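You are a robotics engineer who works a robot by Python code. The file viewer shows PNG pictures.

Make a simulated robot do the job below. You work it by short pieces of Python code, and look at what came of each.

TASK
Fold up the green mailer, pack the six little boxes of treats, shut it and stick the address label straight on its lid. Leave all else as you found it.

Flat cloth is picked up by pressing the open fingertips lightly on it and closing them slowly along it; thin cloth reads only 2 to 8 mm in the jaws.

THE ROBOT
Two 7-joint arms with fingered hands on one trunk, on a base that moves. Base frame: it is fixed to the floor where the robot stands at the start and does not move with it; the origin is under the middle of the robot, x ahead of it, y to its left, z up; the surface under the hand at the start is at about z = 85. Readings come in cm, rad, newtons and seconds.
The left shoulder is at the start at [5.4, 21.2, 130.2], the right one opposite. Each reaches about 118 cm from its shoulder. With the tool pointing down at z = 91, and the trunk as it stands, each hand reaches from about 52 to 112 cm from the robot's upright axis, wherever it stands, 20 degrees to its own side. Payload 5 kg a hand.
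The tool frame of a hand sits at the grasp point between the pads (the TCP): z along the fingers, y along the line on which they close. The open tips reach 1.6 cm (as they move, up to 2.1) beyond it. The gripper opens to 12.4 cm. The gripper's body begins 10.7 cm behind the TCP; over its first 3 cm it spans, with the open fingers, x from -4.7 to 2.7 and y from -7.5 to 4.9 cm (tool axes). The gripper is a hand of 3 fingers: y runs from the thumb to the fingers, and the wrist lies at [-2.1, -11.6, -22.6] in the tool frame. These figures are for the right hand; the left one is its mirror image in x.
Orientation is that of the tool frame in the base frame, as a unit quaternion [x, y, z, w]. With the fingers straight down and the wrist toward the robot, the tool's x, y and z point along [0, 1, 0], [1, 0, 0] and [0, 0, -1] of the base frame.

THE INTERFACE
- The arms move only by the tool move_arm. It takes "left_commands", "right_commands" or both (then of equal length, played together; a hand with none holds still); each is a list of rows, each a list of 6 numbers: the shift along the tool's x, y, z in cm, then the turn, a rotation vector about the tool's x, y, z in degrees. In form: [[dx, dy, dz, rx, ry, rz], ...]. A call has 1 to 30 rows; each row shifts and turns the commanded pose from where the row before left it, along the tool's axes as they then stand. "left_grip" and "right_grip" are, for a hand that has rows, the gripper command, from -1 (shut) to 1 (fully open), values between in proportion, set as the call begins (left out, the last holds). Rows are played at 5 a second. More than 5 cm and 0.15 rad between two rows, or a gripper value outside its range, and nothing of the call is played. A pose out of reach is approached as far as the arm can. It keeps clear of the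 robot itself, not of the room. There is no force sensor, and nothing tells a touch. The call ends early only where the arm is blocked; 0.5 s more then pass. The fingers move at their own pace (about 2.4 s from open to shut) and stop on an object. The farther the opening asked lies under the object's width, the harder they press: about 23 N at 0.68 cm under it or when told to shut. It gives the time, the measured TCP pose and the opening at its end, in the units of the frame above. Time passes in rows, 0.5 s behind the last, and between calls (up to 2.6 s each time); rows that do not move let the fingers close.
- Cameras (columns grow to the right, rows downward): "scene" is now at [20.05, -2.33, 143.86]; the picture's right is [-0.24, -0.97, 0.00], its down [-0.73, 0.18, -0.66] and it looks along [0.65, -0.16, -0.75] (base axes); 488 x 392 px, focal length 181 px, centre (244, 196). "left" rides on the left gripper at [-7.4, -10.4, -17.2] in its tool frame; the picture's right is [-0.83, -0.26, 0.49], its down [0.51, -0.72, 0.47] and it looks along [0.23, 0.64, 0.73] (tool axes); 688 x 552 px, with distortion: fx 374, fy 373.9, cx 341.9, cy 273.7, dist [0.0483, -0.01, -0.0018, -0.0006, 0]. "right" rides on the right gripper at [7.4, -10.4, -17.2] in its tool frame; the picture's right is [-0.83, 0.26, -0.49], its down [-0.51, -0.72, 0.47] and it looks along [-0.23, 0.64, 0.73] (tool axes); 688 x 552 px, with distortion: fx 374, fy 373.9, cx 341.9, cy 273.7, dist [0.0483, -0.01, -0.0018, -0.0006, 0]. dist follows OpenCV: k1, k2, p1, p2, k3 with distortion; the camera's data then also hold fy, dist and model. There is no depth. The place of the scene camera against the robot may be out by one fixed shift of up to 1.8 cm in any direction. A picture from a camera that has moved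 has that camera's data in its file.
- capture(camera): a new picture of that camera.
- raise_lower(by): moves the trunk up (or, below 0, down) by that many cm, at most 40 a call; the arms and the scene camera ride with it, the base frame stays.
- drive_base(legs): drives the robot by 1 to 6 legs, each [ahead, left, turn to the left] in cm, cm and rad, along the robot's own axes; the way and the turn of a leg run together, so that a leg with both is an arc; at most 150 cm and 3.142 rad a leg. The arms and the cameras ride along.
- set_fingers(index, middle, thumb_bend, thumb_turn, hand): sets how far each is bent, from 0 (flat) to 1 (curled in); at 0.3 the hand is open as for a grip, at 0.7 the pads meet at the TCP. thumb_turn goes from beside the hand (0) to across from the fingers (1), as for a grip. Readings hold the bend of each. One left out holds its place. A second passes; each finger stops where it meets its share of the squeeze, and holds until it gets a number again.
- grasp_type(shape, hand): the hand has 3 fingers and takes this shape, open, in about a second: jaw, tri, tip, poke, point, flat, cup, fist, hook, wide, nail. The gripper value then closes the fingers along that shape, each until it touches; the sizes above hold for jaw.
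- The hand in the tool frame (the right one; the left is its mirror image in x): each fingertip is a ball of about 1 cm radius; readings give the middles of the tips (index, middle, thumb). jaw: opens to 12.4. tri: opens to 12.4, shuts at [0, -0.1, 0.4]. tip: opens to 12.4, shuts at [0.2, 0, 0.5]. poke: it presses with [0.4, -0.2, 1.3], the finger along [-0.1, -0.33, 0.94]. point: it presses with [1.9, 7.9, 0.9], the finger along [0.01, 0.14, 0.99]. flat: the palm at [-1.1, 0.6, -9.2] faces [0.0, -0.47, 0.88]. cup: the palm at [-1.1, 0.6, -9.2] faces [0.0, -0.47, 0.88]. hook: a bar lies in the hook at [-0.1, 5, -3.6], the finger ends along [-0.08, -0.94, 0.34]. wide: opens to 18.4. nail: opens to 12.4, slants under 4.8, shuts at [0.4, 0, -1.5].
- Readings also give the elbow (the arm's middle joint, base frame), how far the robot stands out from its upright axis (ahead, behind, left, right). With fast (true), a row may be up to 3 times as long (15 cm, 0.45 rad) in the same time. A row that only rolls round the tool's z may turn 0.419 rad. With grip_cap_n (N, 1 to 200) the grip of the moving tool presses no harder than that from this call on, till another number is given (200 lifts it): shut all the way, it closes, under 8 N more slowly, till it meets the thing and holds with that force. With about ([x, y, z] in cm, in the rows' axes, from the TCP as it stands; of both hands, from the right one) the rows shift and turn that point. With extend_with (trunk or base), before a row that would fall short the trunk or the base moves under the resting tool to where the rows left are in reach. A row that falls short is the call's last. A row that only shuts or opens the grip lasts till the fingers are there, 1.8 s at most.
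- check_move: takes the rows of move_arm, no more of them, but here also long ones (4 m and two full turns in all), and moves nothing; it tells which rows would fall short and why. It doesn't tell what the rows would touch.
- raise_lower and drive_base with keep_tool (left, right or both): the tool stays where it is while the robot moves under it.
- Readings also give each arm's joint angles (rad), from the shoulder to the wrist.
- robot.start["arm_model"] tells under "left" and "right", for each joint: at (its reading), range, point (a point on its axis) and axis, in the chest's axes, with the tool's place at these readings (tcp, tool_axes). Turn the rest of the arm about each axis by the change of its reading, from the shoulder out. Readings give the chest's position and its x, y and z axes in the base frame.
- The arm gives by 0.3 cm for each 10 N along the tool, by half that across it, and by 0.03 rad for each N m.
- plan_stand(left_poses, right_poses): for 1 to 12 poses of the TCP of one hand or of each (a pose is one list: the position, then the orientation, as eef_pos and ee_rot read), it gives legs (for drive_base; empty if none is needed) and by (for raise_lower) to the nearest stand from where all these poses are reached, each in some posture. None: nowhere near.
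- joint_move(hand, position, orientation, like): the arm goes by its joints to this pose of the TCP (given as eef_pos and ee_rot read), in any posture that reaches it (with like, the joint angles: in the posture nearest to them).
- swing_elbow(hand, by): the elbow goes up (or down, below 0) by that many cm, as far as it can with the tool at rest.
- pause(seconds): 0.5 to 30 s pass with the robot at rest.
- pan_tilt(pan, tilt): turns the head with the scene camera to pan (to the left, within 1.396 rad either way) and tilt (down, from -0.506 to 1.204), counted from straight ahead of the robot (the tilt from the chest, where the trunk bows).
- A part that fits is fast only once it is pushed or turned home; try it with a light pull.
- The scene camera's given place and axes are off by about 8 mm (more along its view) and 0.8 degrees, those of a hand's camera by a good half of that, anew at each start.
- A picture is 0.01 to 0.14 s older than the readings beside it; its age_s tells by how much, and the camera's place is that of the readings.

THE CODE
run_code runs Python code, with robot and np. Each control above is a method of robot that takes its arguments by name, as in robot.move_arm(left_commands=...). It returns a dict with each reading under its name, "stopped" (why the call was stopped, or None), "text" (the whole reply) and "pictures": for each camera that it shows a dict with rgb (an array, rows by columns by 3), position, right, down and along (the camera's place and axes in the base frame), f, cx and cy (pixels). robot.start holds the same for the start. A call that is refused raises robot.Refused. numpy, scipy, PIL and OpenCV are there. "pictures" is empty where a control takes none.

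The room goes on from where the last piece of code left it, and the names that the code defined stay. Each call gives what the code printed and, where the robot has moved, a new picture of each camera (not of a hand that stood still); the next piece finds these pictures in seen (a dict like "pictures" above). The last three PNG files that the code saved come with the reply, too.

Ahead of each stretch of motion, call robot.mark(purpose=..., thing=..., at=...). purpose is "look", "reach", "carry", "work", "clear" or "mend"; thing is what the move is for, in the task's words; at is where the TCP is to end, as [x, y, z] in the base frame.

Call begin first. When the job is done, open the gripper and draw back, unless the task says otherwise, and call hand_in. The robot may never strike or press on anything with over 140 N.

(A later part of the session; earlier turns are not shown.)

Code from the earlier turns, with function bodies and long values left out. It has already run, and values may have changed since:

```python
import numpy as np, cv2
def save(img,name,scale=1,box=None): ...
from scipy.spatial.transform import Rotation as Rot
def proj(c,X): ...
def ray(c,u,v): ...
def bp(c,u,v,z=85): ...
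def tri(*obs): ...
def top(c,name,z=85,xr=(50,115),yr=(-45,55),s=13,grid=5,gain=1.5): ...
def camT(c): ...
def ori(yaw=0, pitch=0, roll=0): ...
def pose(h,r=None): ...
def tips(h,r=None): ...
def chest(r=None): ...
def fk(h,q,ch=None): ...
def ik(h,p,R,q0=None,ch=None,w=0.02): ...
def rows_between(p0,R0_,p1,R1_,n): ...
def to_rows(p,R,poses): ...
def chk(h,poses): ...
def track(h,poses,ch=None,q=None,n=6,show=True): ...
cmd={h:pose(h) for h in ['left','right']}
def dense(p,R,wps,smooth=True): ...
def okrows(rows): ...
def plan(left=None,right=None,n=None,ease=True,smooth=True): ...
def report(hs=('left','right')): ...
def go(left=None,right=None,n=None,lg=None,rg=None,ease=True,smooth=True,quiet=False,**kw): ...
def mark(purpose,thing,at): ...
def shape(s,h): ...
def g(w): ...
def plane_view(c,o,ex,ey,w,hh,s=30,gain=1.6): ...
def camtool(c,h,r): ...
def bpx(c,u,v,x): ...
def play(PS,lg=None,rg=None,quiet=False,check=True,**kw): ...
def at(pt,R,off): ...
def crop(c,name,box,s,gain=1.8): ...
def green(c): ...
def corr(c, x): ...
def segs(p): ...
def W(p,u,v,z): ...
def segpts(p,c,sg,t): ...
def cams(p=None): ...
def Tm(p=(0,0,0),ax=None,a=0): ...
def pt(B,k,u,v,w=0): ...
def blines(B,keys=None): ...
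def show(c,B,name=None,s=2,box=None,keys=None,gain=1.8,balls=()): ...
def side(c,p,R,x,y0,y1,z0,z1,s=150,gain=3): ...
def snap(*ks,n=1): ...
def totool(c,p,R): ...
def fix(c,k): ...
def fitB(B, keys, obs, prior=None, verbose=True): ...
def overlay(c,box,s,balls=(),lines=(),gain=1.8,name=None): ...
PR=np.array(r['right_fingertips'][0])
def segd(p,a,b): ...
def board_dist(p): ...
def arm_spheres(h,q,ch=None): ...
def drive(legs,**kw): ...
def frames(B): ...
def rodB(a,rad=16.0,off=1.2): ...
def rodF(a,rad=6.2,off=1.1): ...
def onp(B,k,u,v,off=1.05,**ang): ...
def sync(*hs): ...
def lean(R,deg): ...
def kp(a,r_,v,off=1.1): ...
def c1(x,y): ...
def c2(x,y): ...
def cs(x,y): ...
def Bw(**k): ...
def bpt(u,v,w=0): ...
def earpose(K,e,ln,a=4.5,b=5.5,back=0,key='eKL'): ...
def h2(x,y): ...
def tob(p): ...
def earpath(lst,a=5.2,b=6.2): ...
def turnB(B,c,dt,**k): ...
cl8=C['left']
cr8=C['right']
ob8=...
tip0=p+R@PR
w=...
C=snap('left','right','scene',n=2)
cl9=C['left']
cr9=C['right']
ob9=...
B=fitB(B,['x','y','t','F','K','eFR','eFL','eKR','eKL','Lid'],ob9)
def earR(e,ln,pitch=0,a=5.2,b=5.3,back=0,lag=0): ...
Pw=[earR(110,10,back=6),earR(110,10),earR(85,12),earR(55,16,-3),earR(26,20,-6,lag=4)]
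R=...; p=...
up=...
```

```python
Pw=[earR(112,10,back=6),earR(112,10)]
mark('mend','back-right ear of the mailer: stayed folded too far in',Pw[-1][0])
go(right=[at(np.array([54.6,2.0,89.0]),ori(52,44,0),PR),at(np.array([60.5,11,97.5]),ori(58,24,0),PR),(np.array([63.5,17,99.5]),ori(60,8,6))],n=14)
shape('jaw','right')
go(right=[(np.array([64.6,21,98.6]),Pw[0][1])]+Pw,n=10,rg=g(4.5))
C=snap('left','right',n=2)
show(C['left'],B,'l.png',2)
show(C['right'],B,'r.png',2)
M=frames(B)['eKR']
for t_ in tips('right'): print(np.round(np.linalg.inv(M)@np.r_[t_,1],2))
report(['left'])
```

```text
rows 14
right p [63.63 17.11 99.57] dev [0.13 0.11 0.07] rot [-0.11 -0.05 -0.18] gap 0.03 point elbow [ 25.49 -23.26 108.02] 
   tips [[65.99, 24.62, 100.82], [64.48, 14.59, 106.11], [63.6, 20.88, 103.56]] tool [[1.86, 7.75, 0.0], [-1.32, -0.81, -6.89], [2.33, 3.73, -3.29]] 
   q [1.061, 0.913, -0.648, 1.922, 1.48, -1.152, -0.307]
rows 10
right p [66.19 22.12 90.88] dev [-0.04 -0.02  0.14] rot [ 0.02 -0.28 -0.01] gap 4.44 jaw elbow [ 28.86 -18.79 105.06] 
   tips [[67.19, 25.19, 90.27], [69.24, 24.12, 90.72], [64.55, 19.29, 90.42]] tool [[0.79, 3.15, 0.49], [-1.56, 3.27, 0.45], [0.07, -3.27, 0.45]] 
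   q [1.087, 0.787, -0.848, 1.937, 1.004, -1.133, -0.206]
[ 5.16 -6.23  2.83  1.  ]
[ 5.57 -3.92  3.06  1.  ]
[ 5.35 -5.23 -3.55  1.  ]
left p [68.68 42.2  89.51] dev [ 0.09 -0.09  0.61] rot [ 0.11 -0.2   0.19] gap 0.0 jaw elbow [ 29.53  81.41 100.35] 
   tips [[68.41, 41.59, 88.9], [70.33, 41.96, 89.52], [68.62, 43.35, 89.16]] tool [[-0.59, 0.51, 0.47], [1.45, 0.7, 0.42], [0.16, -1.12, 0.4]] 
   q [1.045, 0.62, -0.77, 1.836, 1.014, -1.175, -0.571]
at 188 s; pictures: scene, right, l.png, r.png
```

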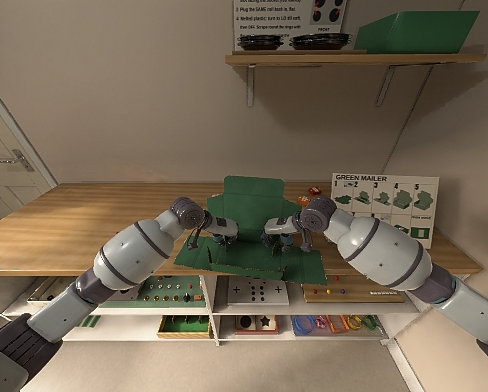

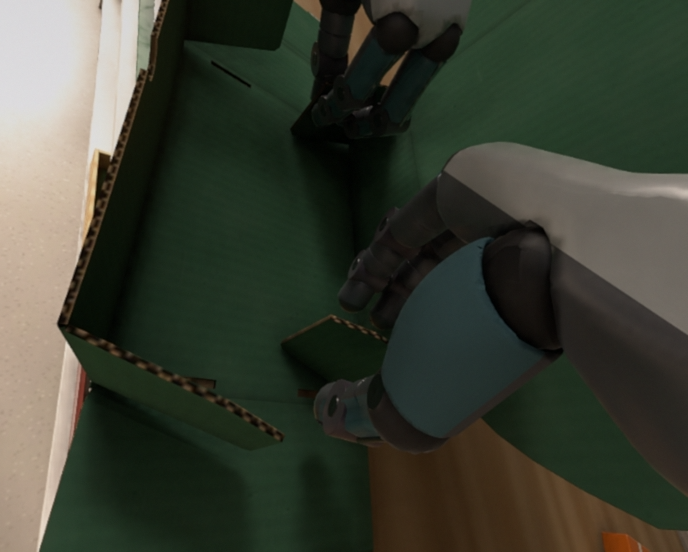

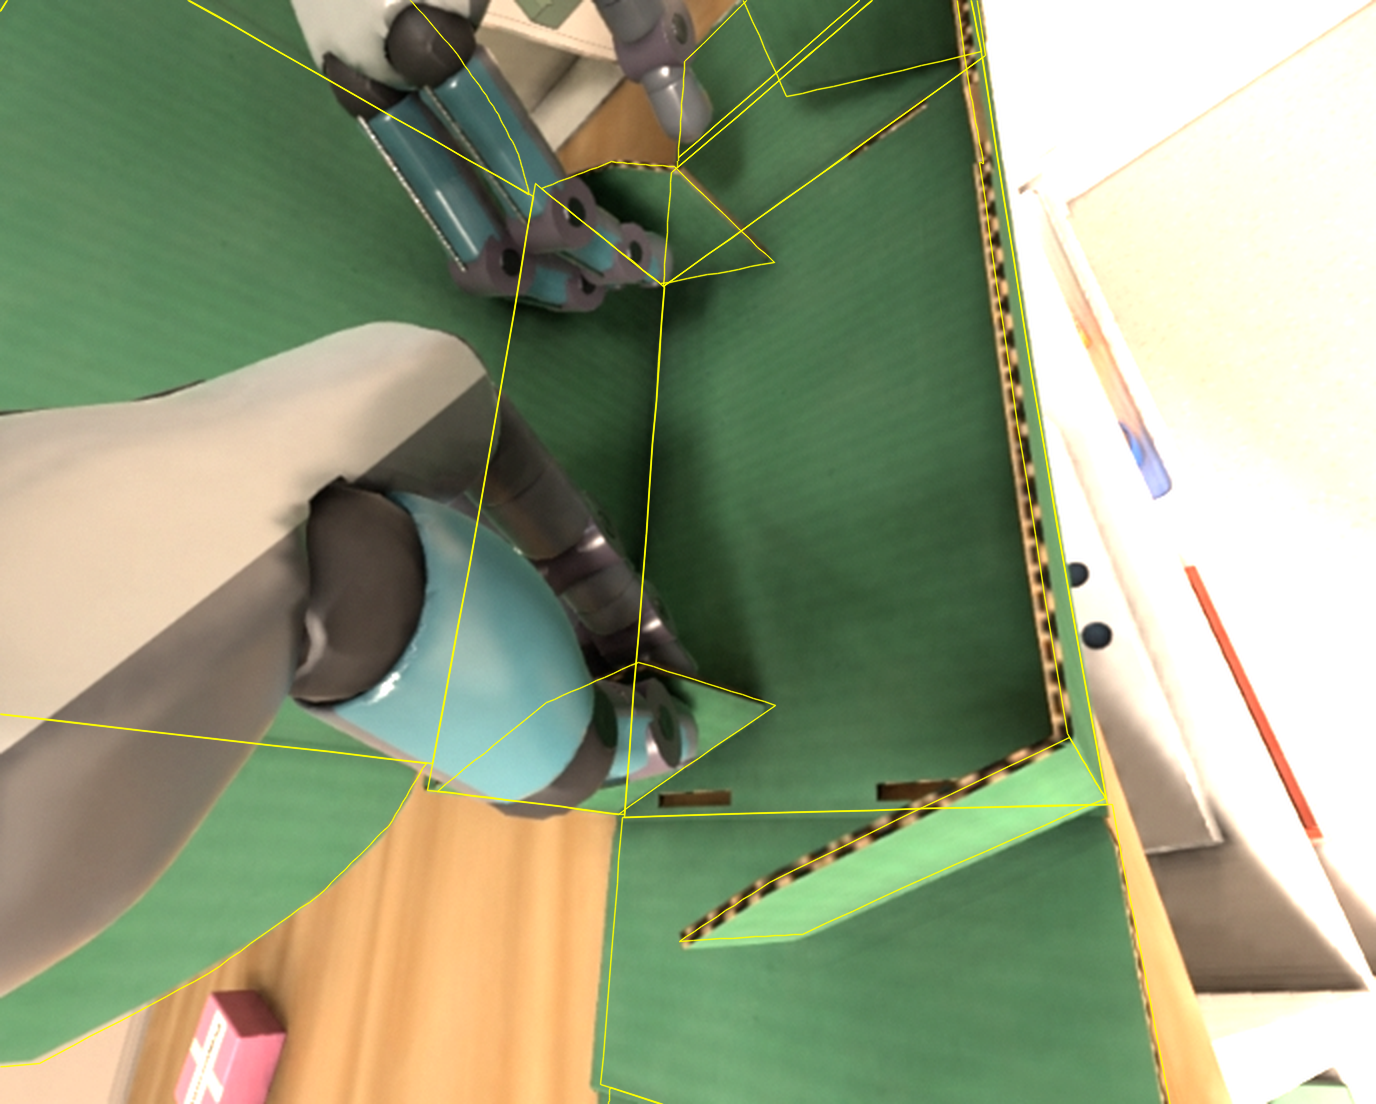

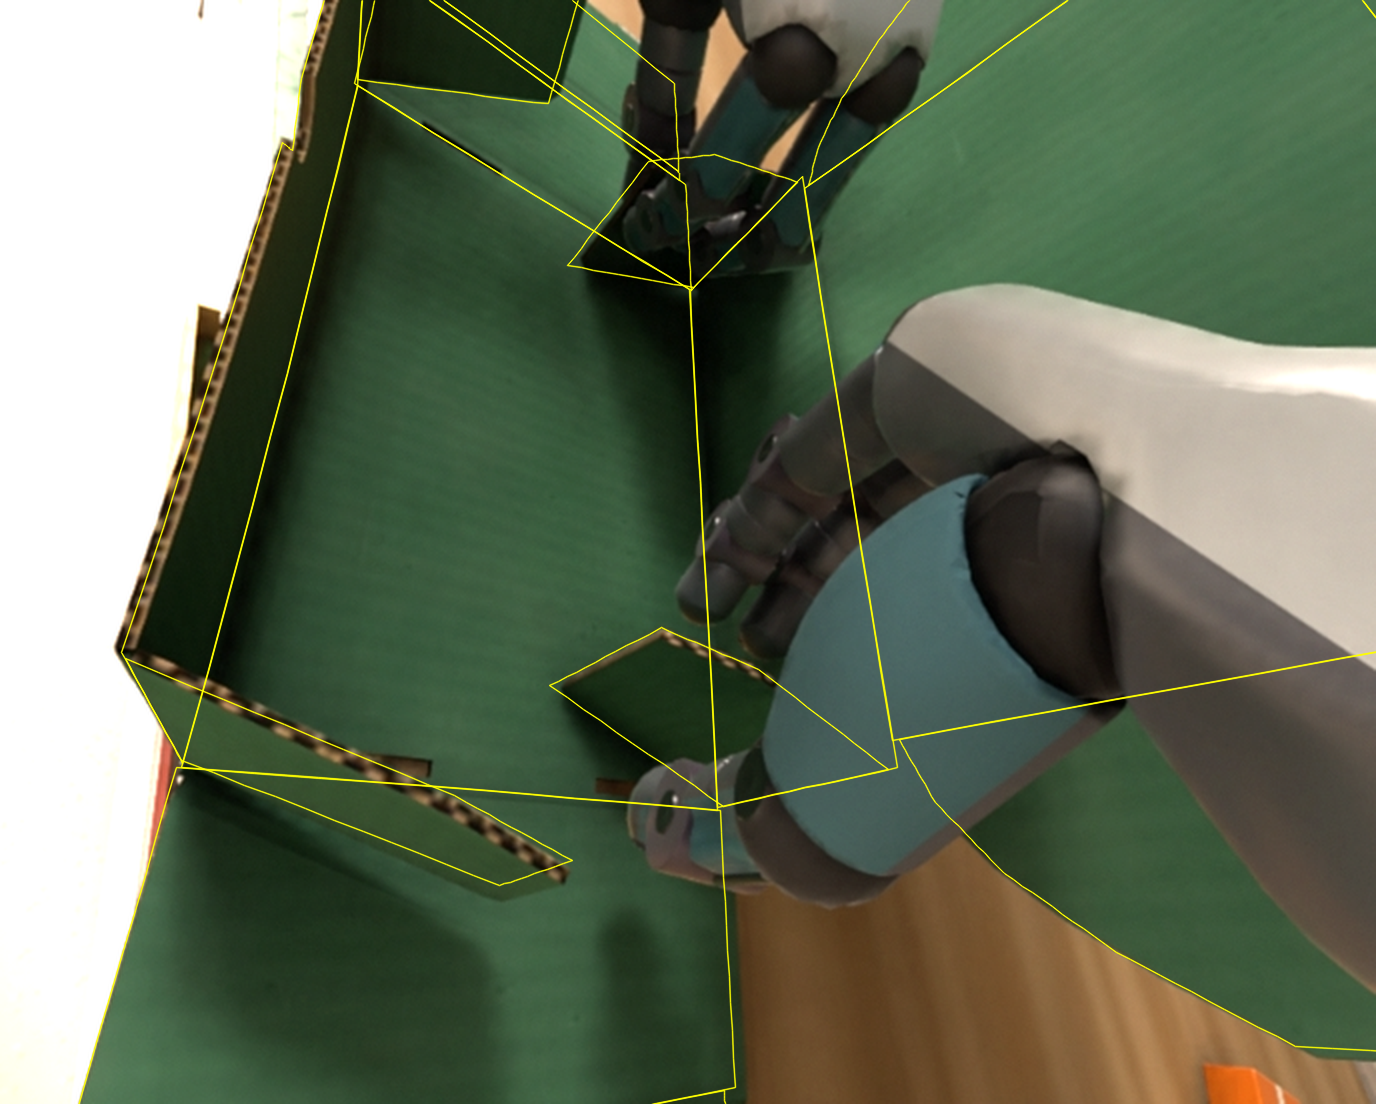

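```python
go(right=[earR(113,10,a=5.25)],n=6,rg=-1,grip_cap_n=20)
Pw=[earR(85,12,a=5.25),earR(55,16,-2,a=5.25),earR(23,20,-4,lag=1,a=5.25)]
go(right=Pw,n=14)
C=snap('left','right',n=2)
show(C['left'],Bw(eKR=25),'l.png',2)
show(C['right'],Bw(eKR=25),'r.png',2)
```

```text
rows 6
right p [66.32 22.23 90.96] dev [0.04 0.01 0.17] rot [ 0.   -0.2  -0.15] gap 0.02 jaw elbow [ 29.16 -18.51 104.98] 
   tips [[66.34, 23.56, 90.35], [68.14, 22.28, 90.6], [65.91, 21.24, 90.58]] tool [[0.78, 1.14, 0.48], [-1.44, 0.99, 0.63], [-0.1, -1.06, 0.4]] 
   q [1.087, 0.784, -0.846, 1.943, 0.986, -1.138, -0.183]
rows 14
right p [67.91 14.68 91.06] dev [-0.1  -0.1   0.23] rot [ 0.07  0.46 -0.01] gap 0.02 jaw elbow [ 35.02 -16.41 109.27] 
   tips [[66.8, 14.58, 90.26], [68.21, 16.36, 91.21], [68.78, 14.1, 90.87]] tool [[0.89, 0.93, 0.47], [-1.55, 0.64, 0.36], [0.11, -1.03, 0.23]] 
   q [1.286, 0.731, -0.904, 1.48, 1.752, -1.667, -2.056]
at 193 s; pictures: scene, right, l.png, r.png
```

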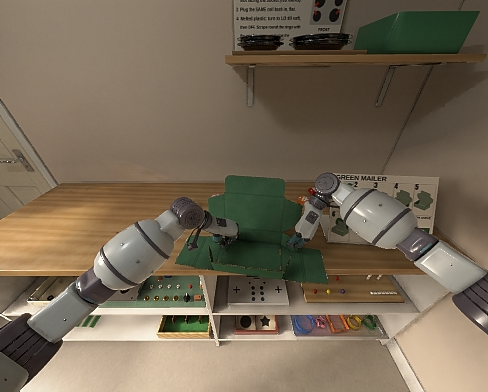

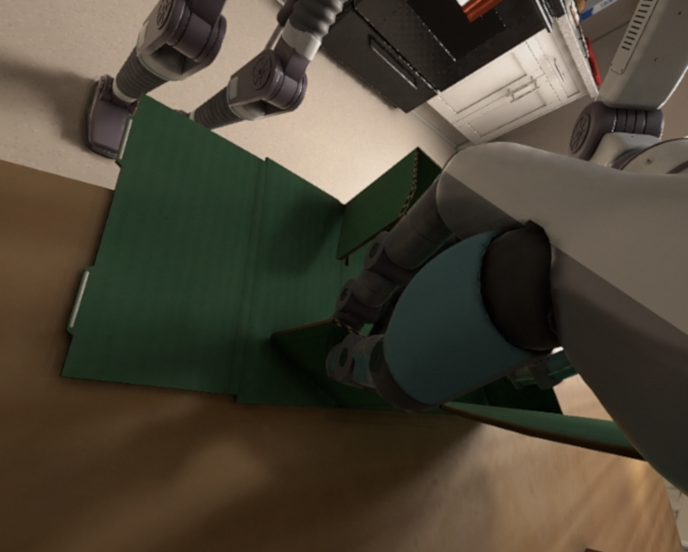

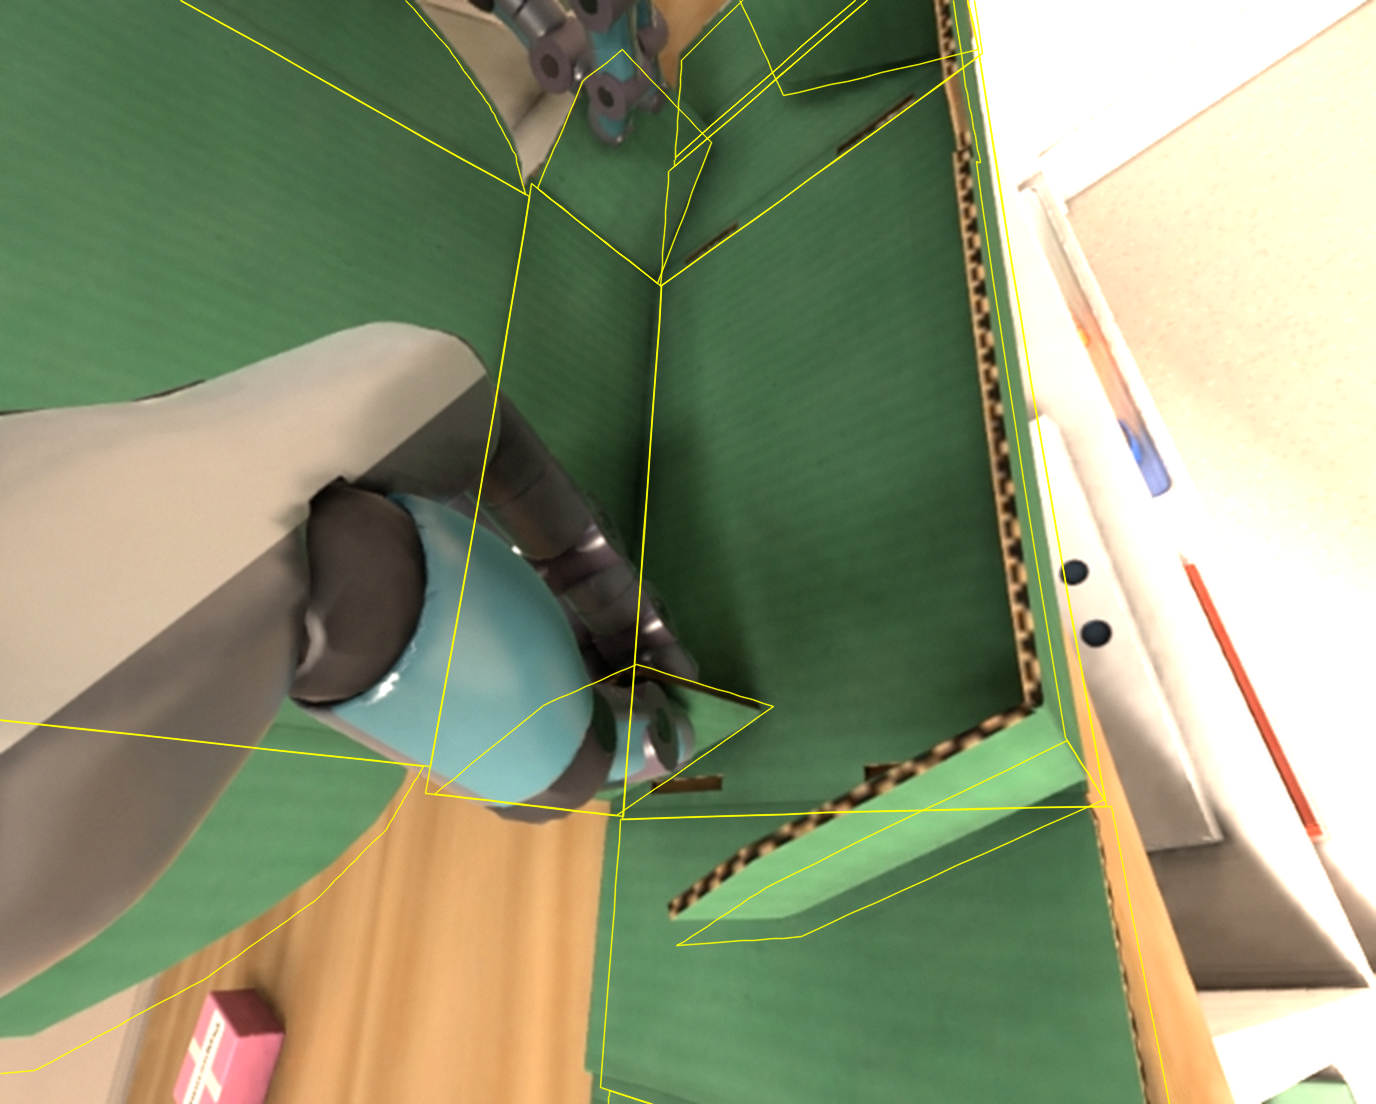

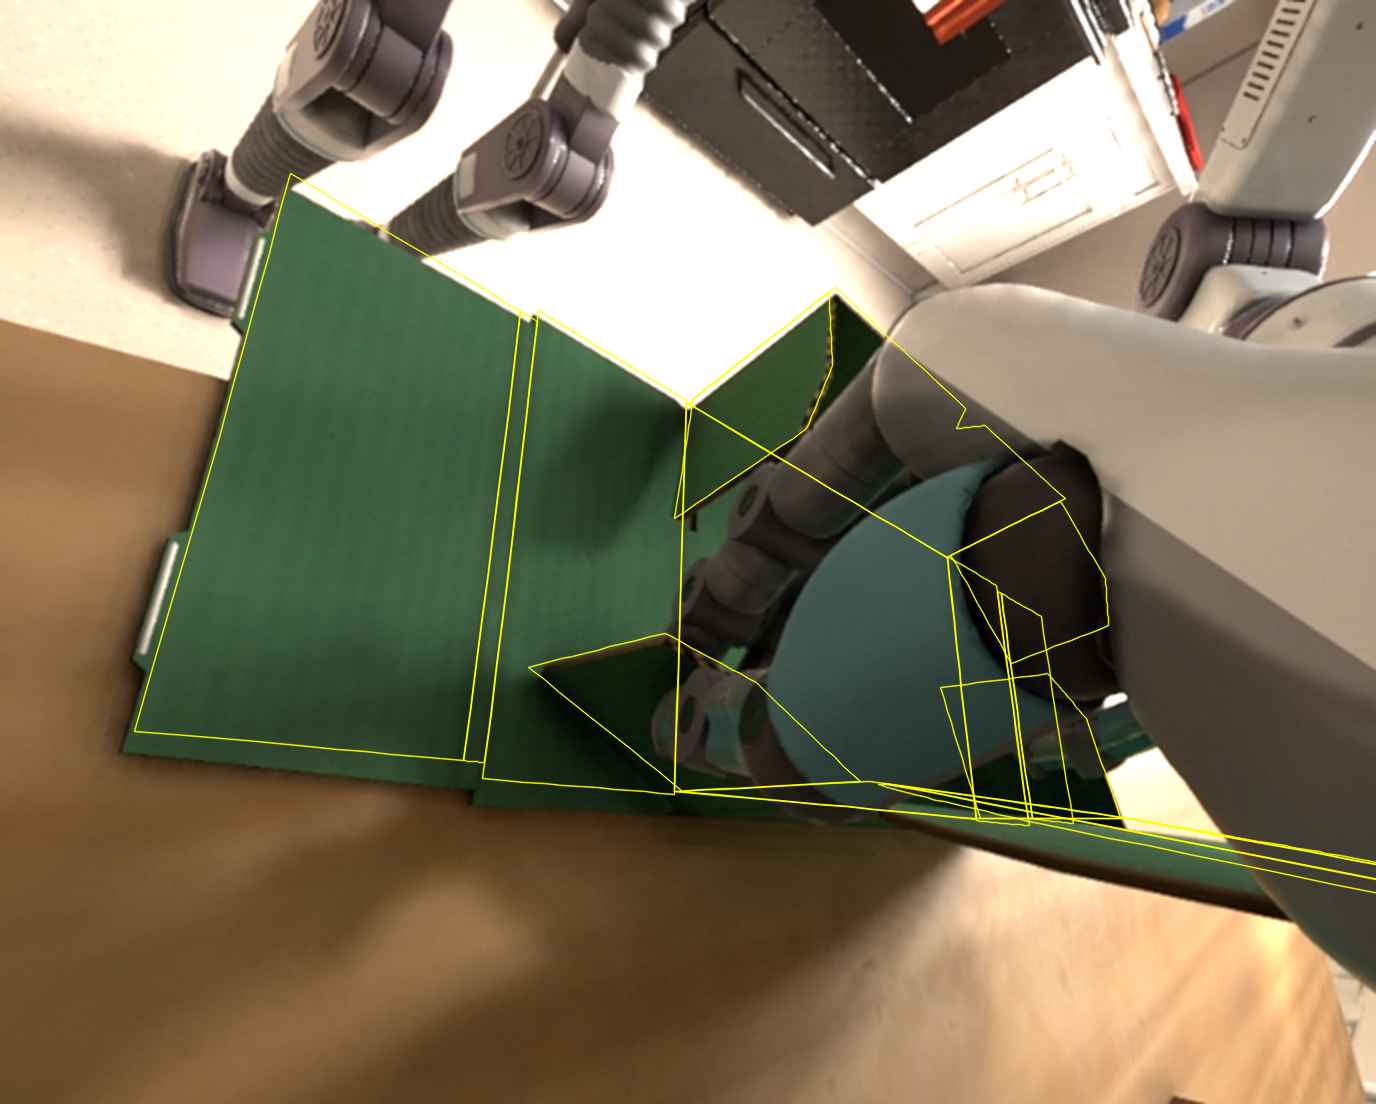

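```python
B.update(x=B['x']+0.45,y=B['y']-0.35)
go(right=[earR(50,16,-2,a=5.25),earR(78,12,a=5.25)],n=8,rg=g(5.5))
C=snap('left','right',n=2)
show(C['left'],Bw(eKR=85),'l.png',2)
show(C['right'],Bw(eKR=85),'r.png',2)
```

```text
rows 8
right p [65.9  18.81 90.9 ] dev [-0.04  0.07  0.12] rot [ 0.13 -0.12 -0.23] gap 5.49 jaw elbow [ 29.37 -20.37 107.71] 
   tips [[64.9, 22.42, 90.19], [67.31, 22.67, 90.77], [66.17, 14.91, 90.59]] tool [[0.92, 3.67, 0.54], [-1.57, 3.77, 0.48], [0.02, -3.91, 0.3]] 
   q [1.154, 0.833, -0.866, 1.784, 1.499, -1.183, -1.005]
at 195 s; pictures: scene, right, l.png, r.png
```

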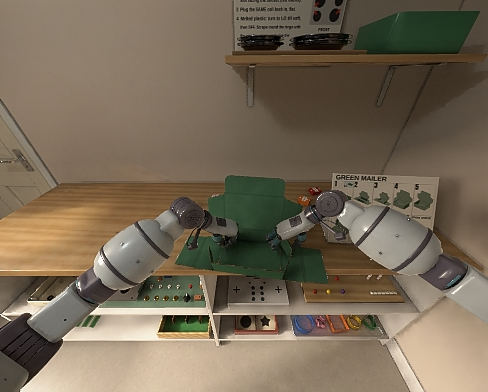

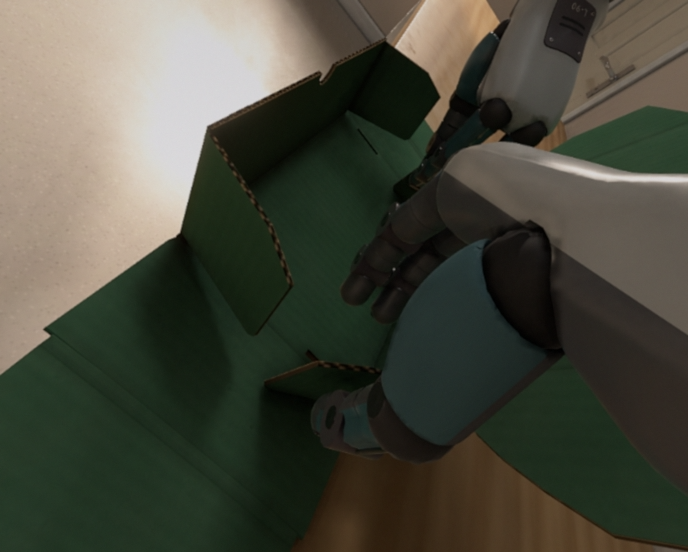

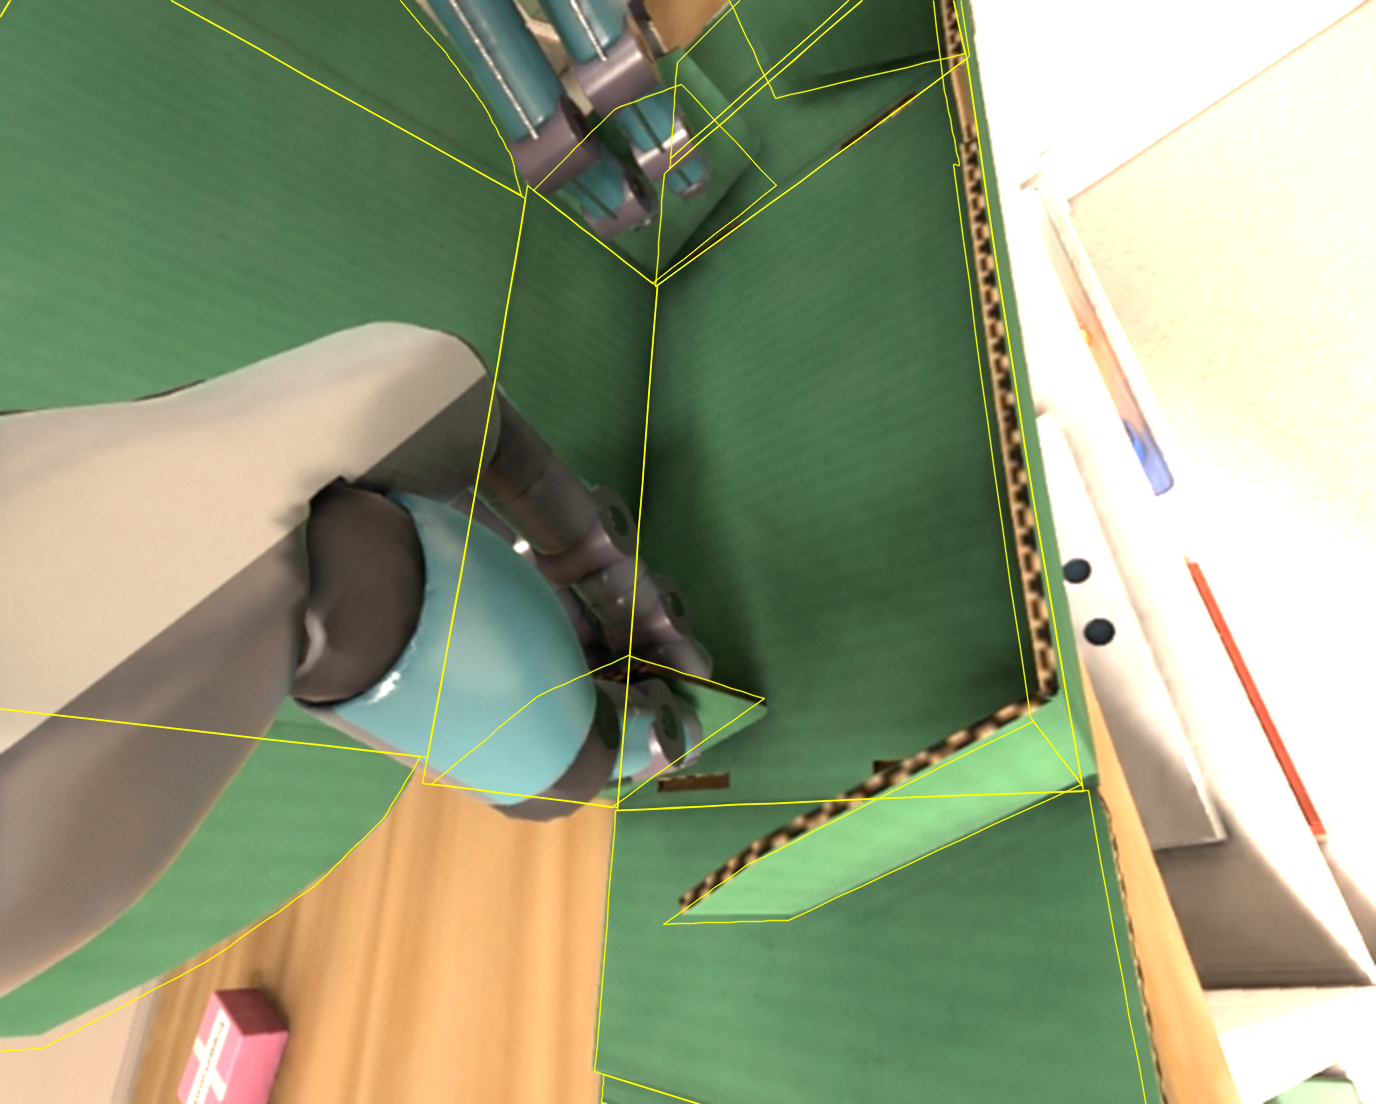

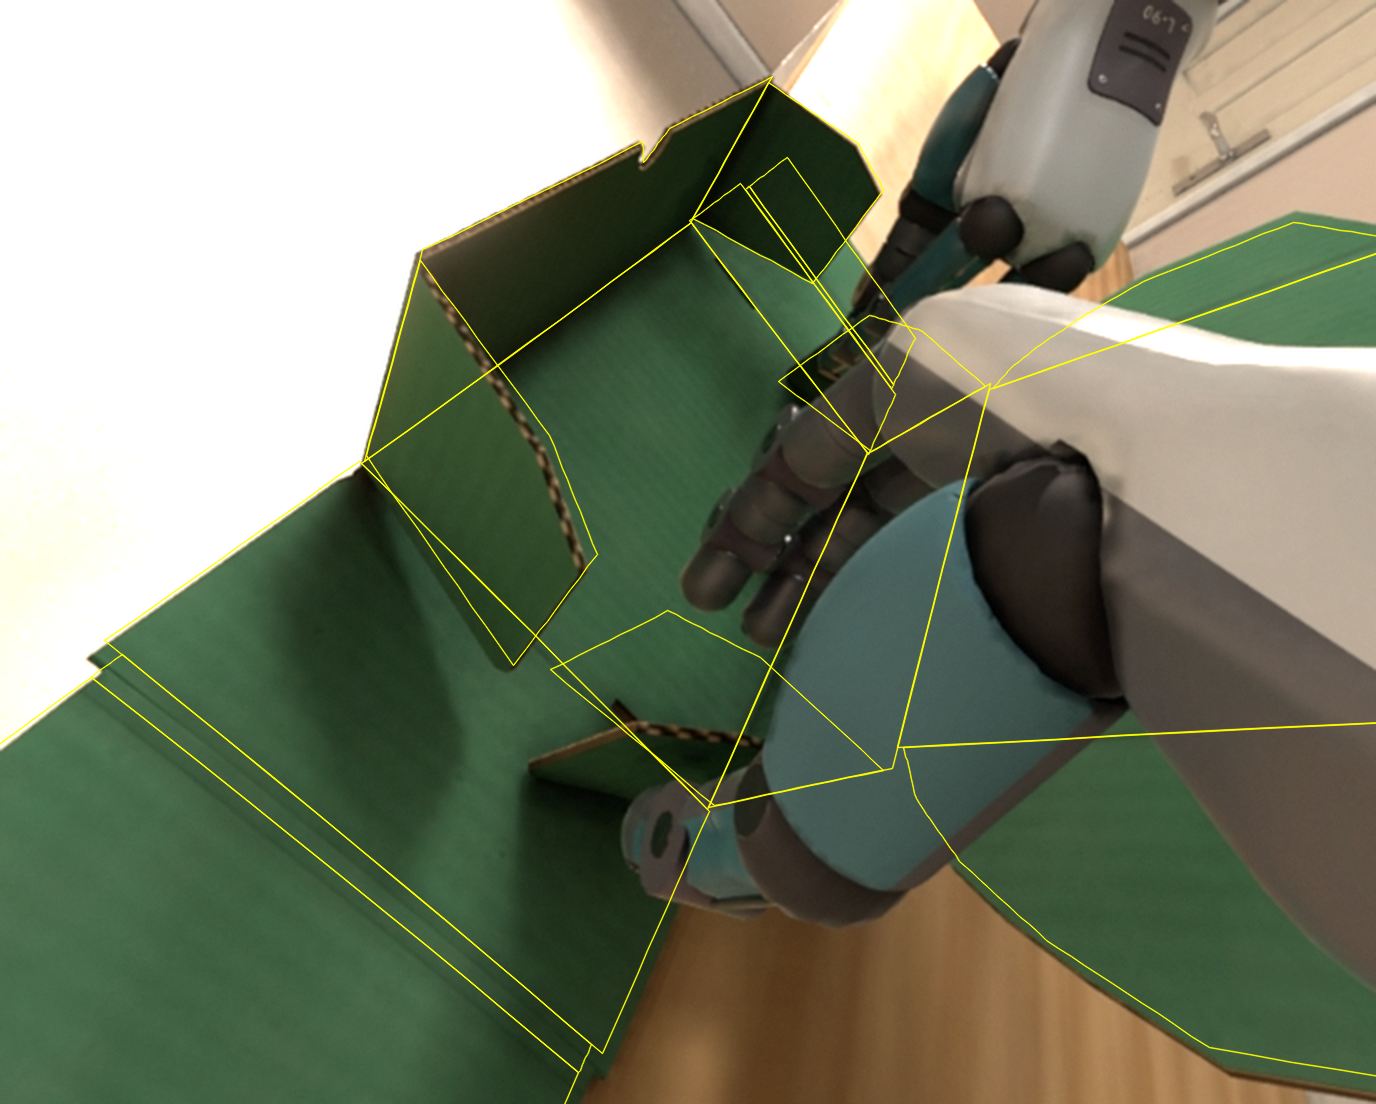

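```python
p,R=cmd['left']
pm,_=pose('left')
print(np.round(p,2),np.round(pm,2))
tgt=np.array([p[0]+0.25,p[1]-0.05,pm[2]+0.15])
mark('work','back wall of the mailer: ease to upright',tgt)
go(left=[(tgt,R)],n=3)
C=snap('left','right',n=2)
show(C['left'],Bw(eKR=85),'l.png',2)
show(C['right'],Bw(eKR=85),'r.png',2)
```

```text
[68.6 42.3 88.9] [68.86 42.41 89.66]
rows 3
left p [68.84 42.21 90.15] dev [-0.01 -0.04  0.34] rot [0.03 0.13 0.07] gap 0.0 jaw elbow [ 30.58  81.36 100.53] 
   tips [[68.1, 41.34, 89.38], [70.57, 41.84, 90.18], [68.35, 43.32, 89.69]] tool [[-1.13, 0.62, 0.49], [1.5, 0.84, 0.41], [-0.28, -1.21, 0.39]] 
   q [1.054, 0.616, -0.768, 1.836, 1.019, -1.187, -0.569]
at 197 s; pictures: scene, left, l.png, r.png
```

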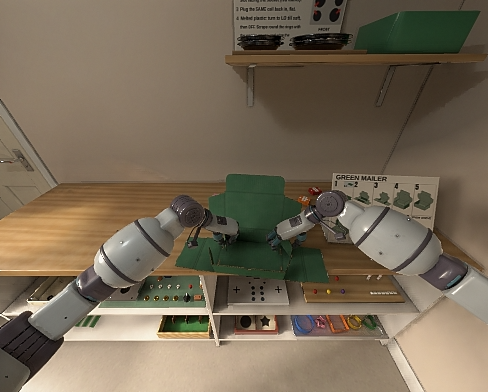

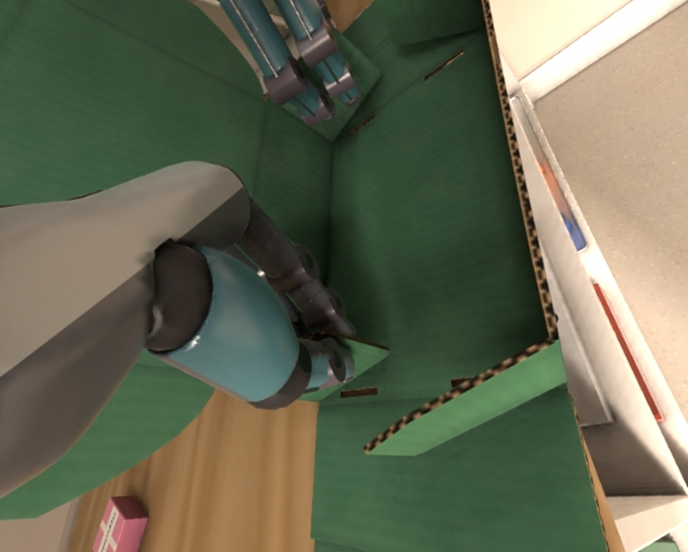

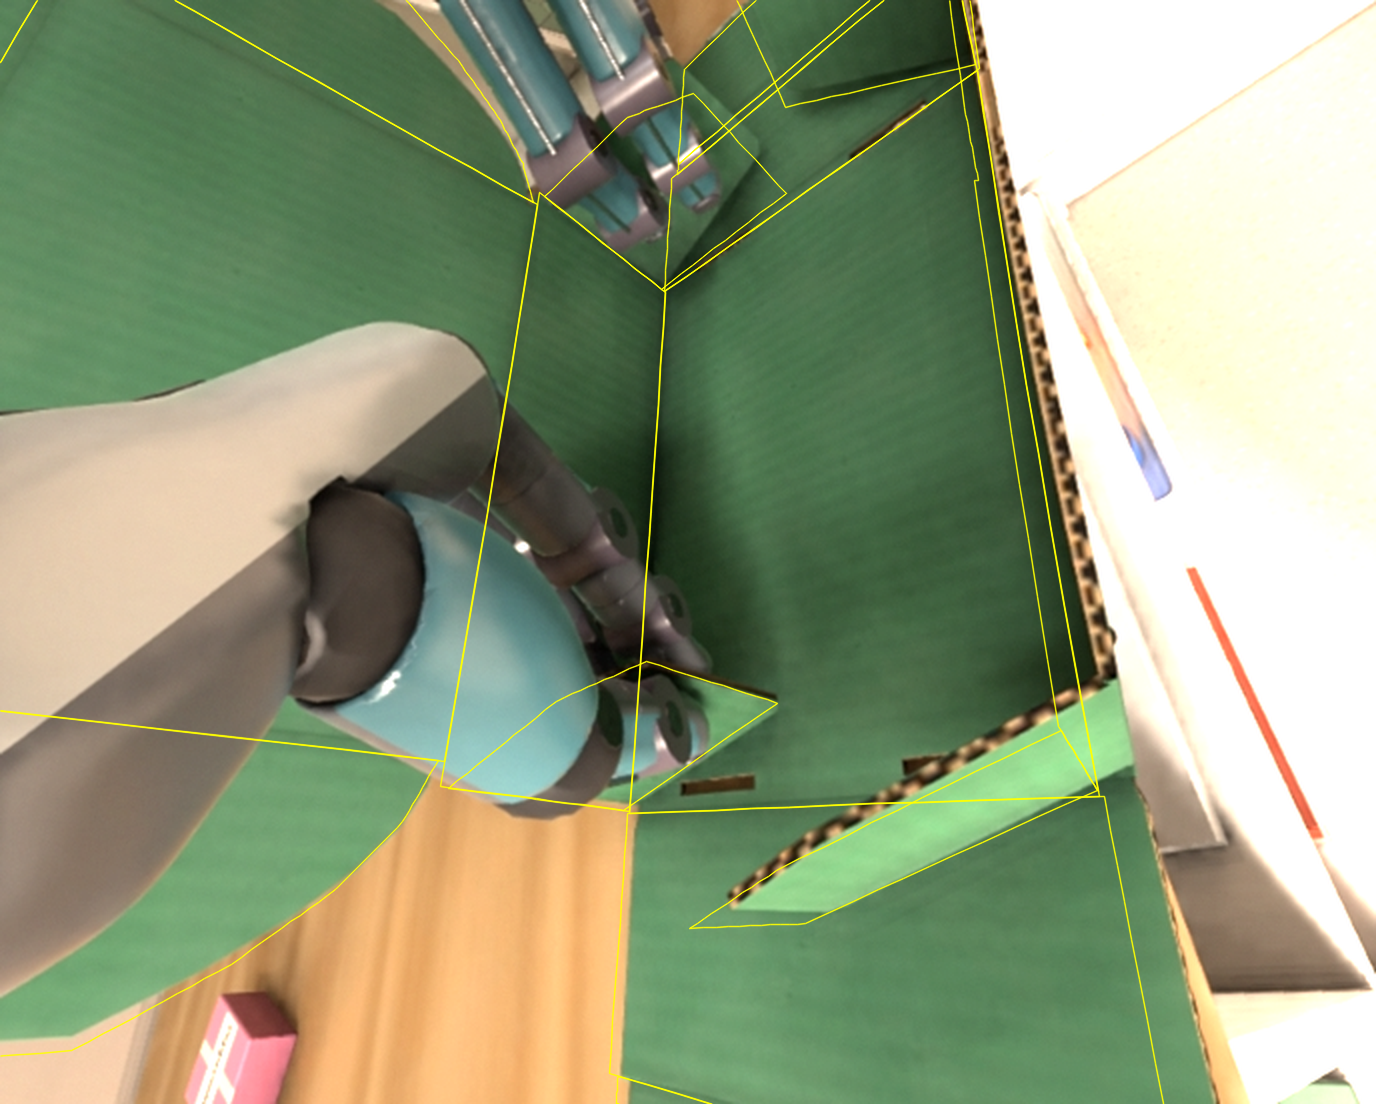

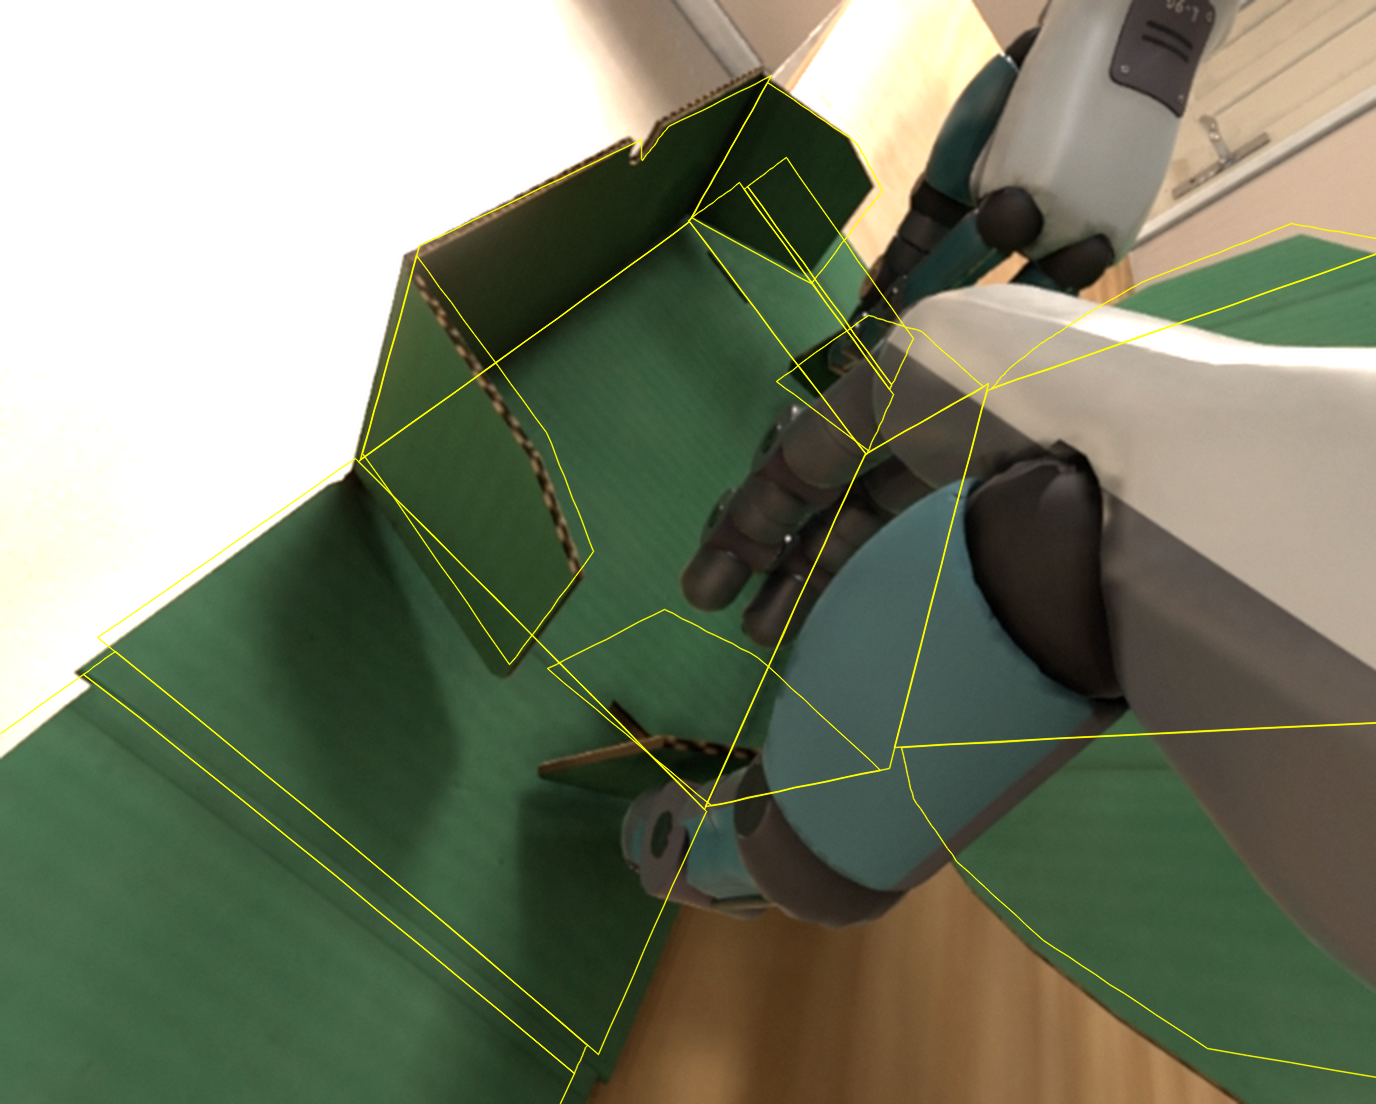

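```python
cl=C['left'];cr=C['right']
ob=[(cr,'SR',-8.2,-7.9,*h2(76,672)),(cr,'F',-7.84,-12.5,*h2(405,258)),(cr,'F',-7.84,12.5,*h2(764,68)),(cr,'eKR',6.3,-7.75,*h2(657,738)),(cr,'eKR',0.6,-7.75,*h2(540,772)),(cr,'SR',8.2,-7.9,*h2(608,1082)),(cr,'eFR',-6.3,-7.75,*h2(578,573)),
(cl,'base',4.3,12.1,*h2(718,785)),(cl,'base',-4.3,-12.1,*h2(887,129)),(cl,'F',-7.84,12.5,*h2(1112,678)),(cl,'SL',8.2,7.9,*h2(620,1078)),(cl,'K',7.85,-12.5,*h2(528,200)),(cl,'base',8.1,-12.6,*h2(666,284)),(cl,'eKL',0.6,7.75,*h2(776,700))]
B.update(eKR=55)
B=fitB(B,['x','y','t','F','K','eFR','eKR','eKL'],ob)
TO=np.array([0.02,-3.9,0.3])
R1=earR(84,12)[1]
w=[at(onp(B,'eKR',5.3,-5.4,1.1,eKR=74),earR(80,12)[1],TO),at(onp(B,'eKR',5.3,-5.4,1.1,eKR=93),R1,TO)]
w+=[(w[1][0]-1.0*R1[:,1]+np.array([0,0,1.5]),R1),(w[1][0]-1.6*R1[:,1]+np.array([-0.6,0,6.5]),ori(80,4,10))]
mark('mend','back-right ear of the mailer: set square',w[1][0])
go(right=w,n=11)
C=snap('left','right',n=2)
show(C['left'],Bw(eKR=90),'l.png',2)
show(C['right'],Bw(eKR=90),'r.png',2)
```

```text
{'x': 64.97, 'y': 32.25, 't': -6.66, 'F': 74.51, 'K': 87.42, 'eFR': 67.09, 'eKR': 62.2, 'eKL': 109.95} res [ 4.7 -1.  -2.5 -0.3 -3.9 -1.7  2.6  0.4 -5.4 -0.6 -1.3 -6.9 -0.1 -0.3 -0.4  0.6 -3.6  5.3 -5.  -1.5  3.1 -2.8  1.5 -0.6 -1.2  3.1  1.4 -0.4]
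rows 11
right p [65.65 21.11 97.61] dev [-0.03  0.12  0.07] rot [-0.08  0.08 -0.17] gap 5.52 jaw elbow [ 33.79 -17.31 109.19] 
   tips [[65.36, 24.92, 97.49], [67.8, 24.58, 97.12], [64.85, 17.31, 97.06]] tool [[0.92, 3.67, 0.54], [-1.57, 3.77, 0.48], [0.02, -3.91, 0.3]] 
   q [1.251, 0.752, -0.822, 1.665, 1.672, -1.367, -0.637]
at 200 s; pictures: scene, right, l.png, r.png
```

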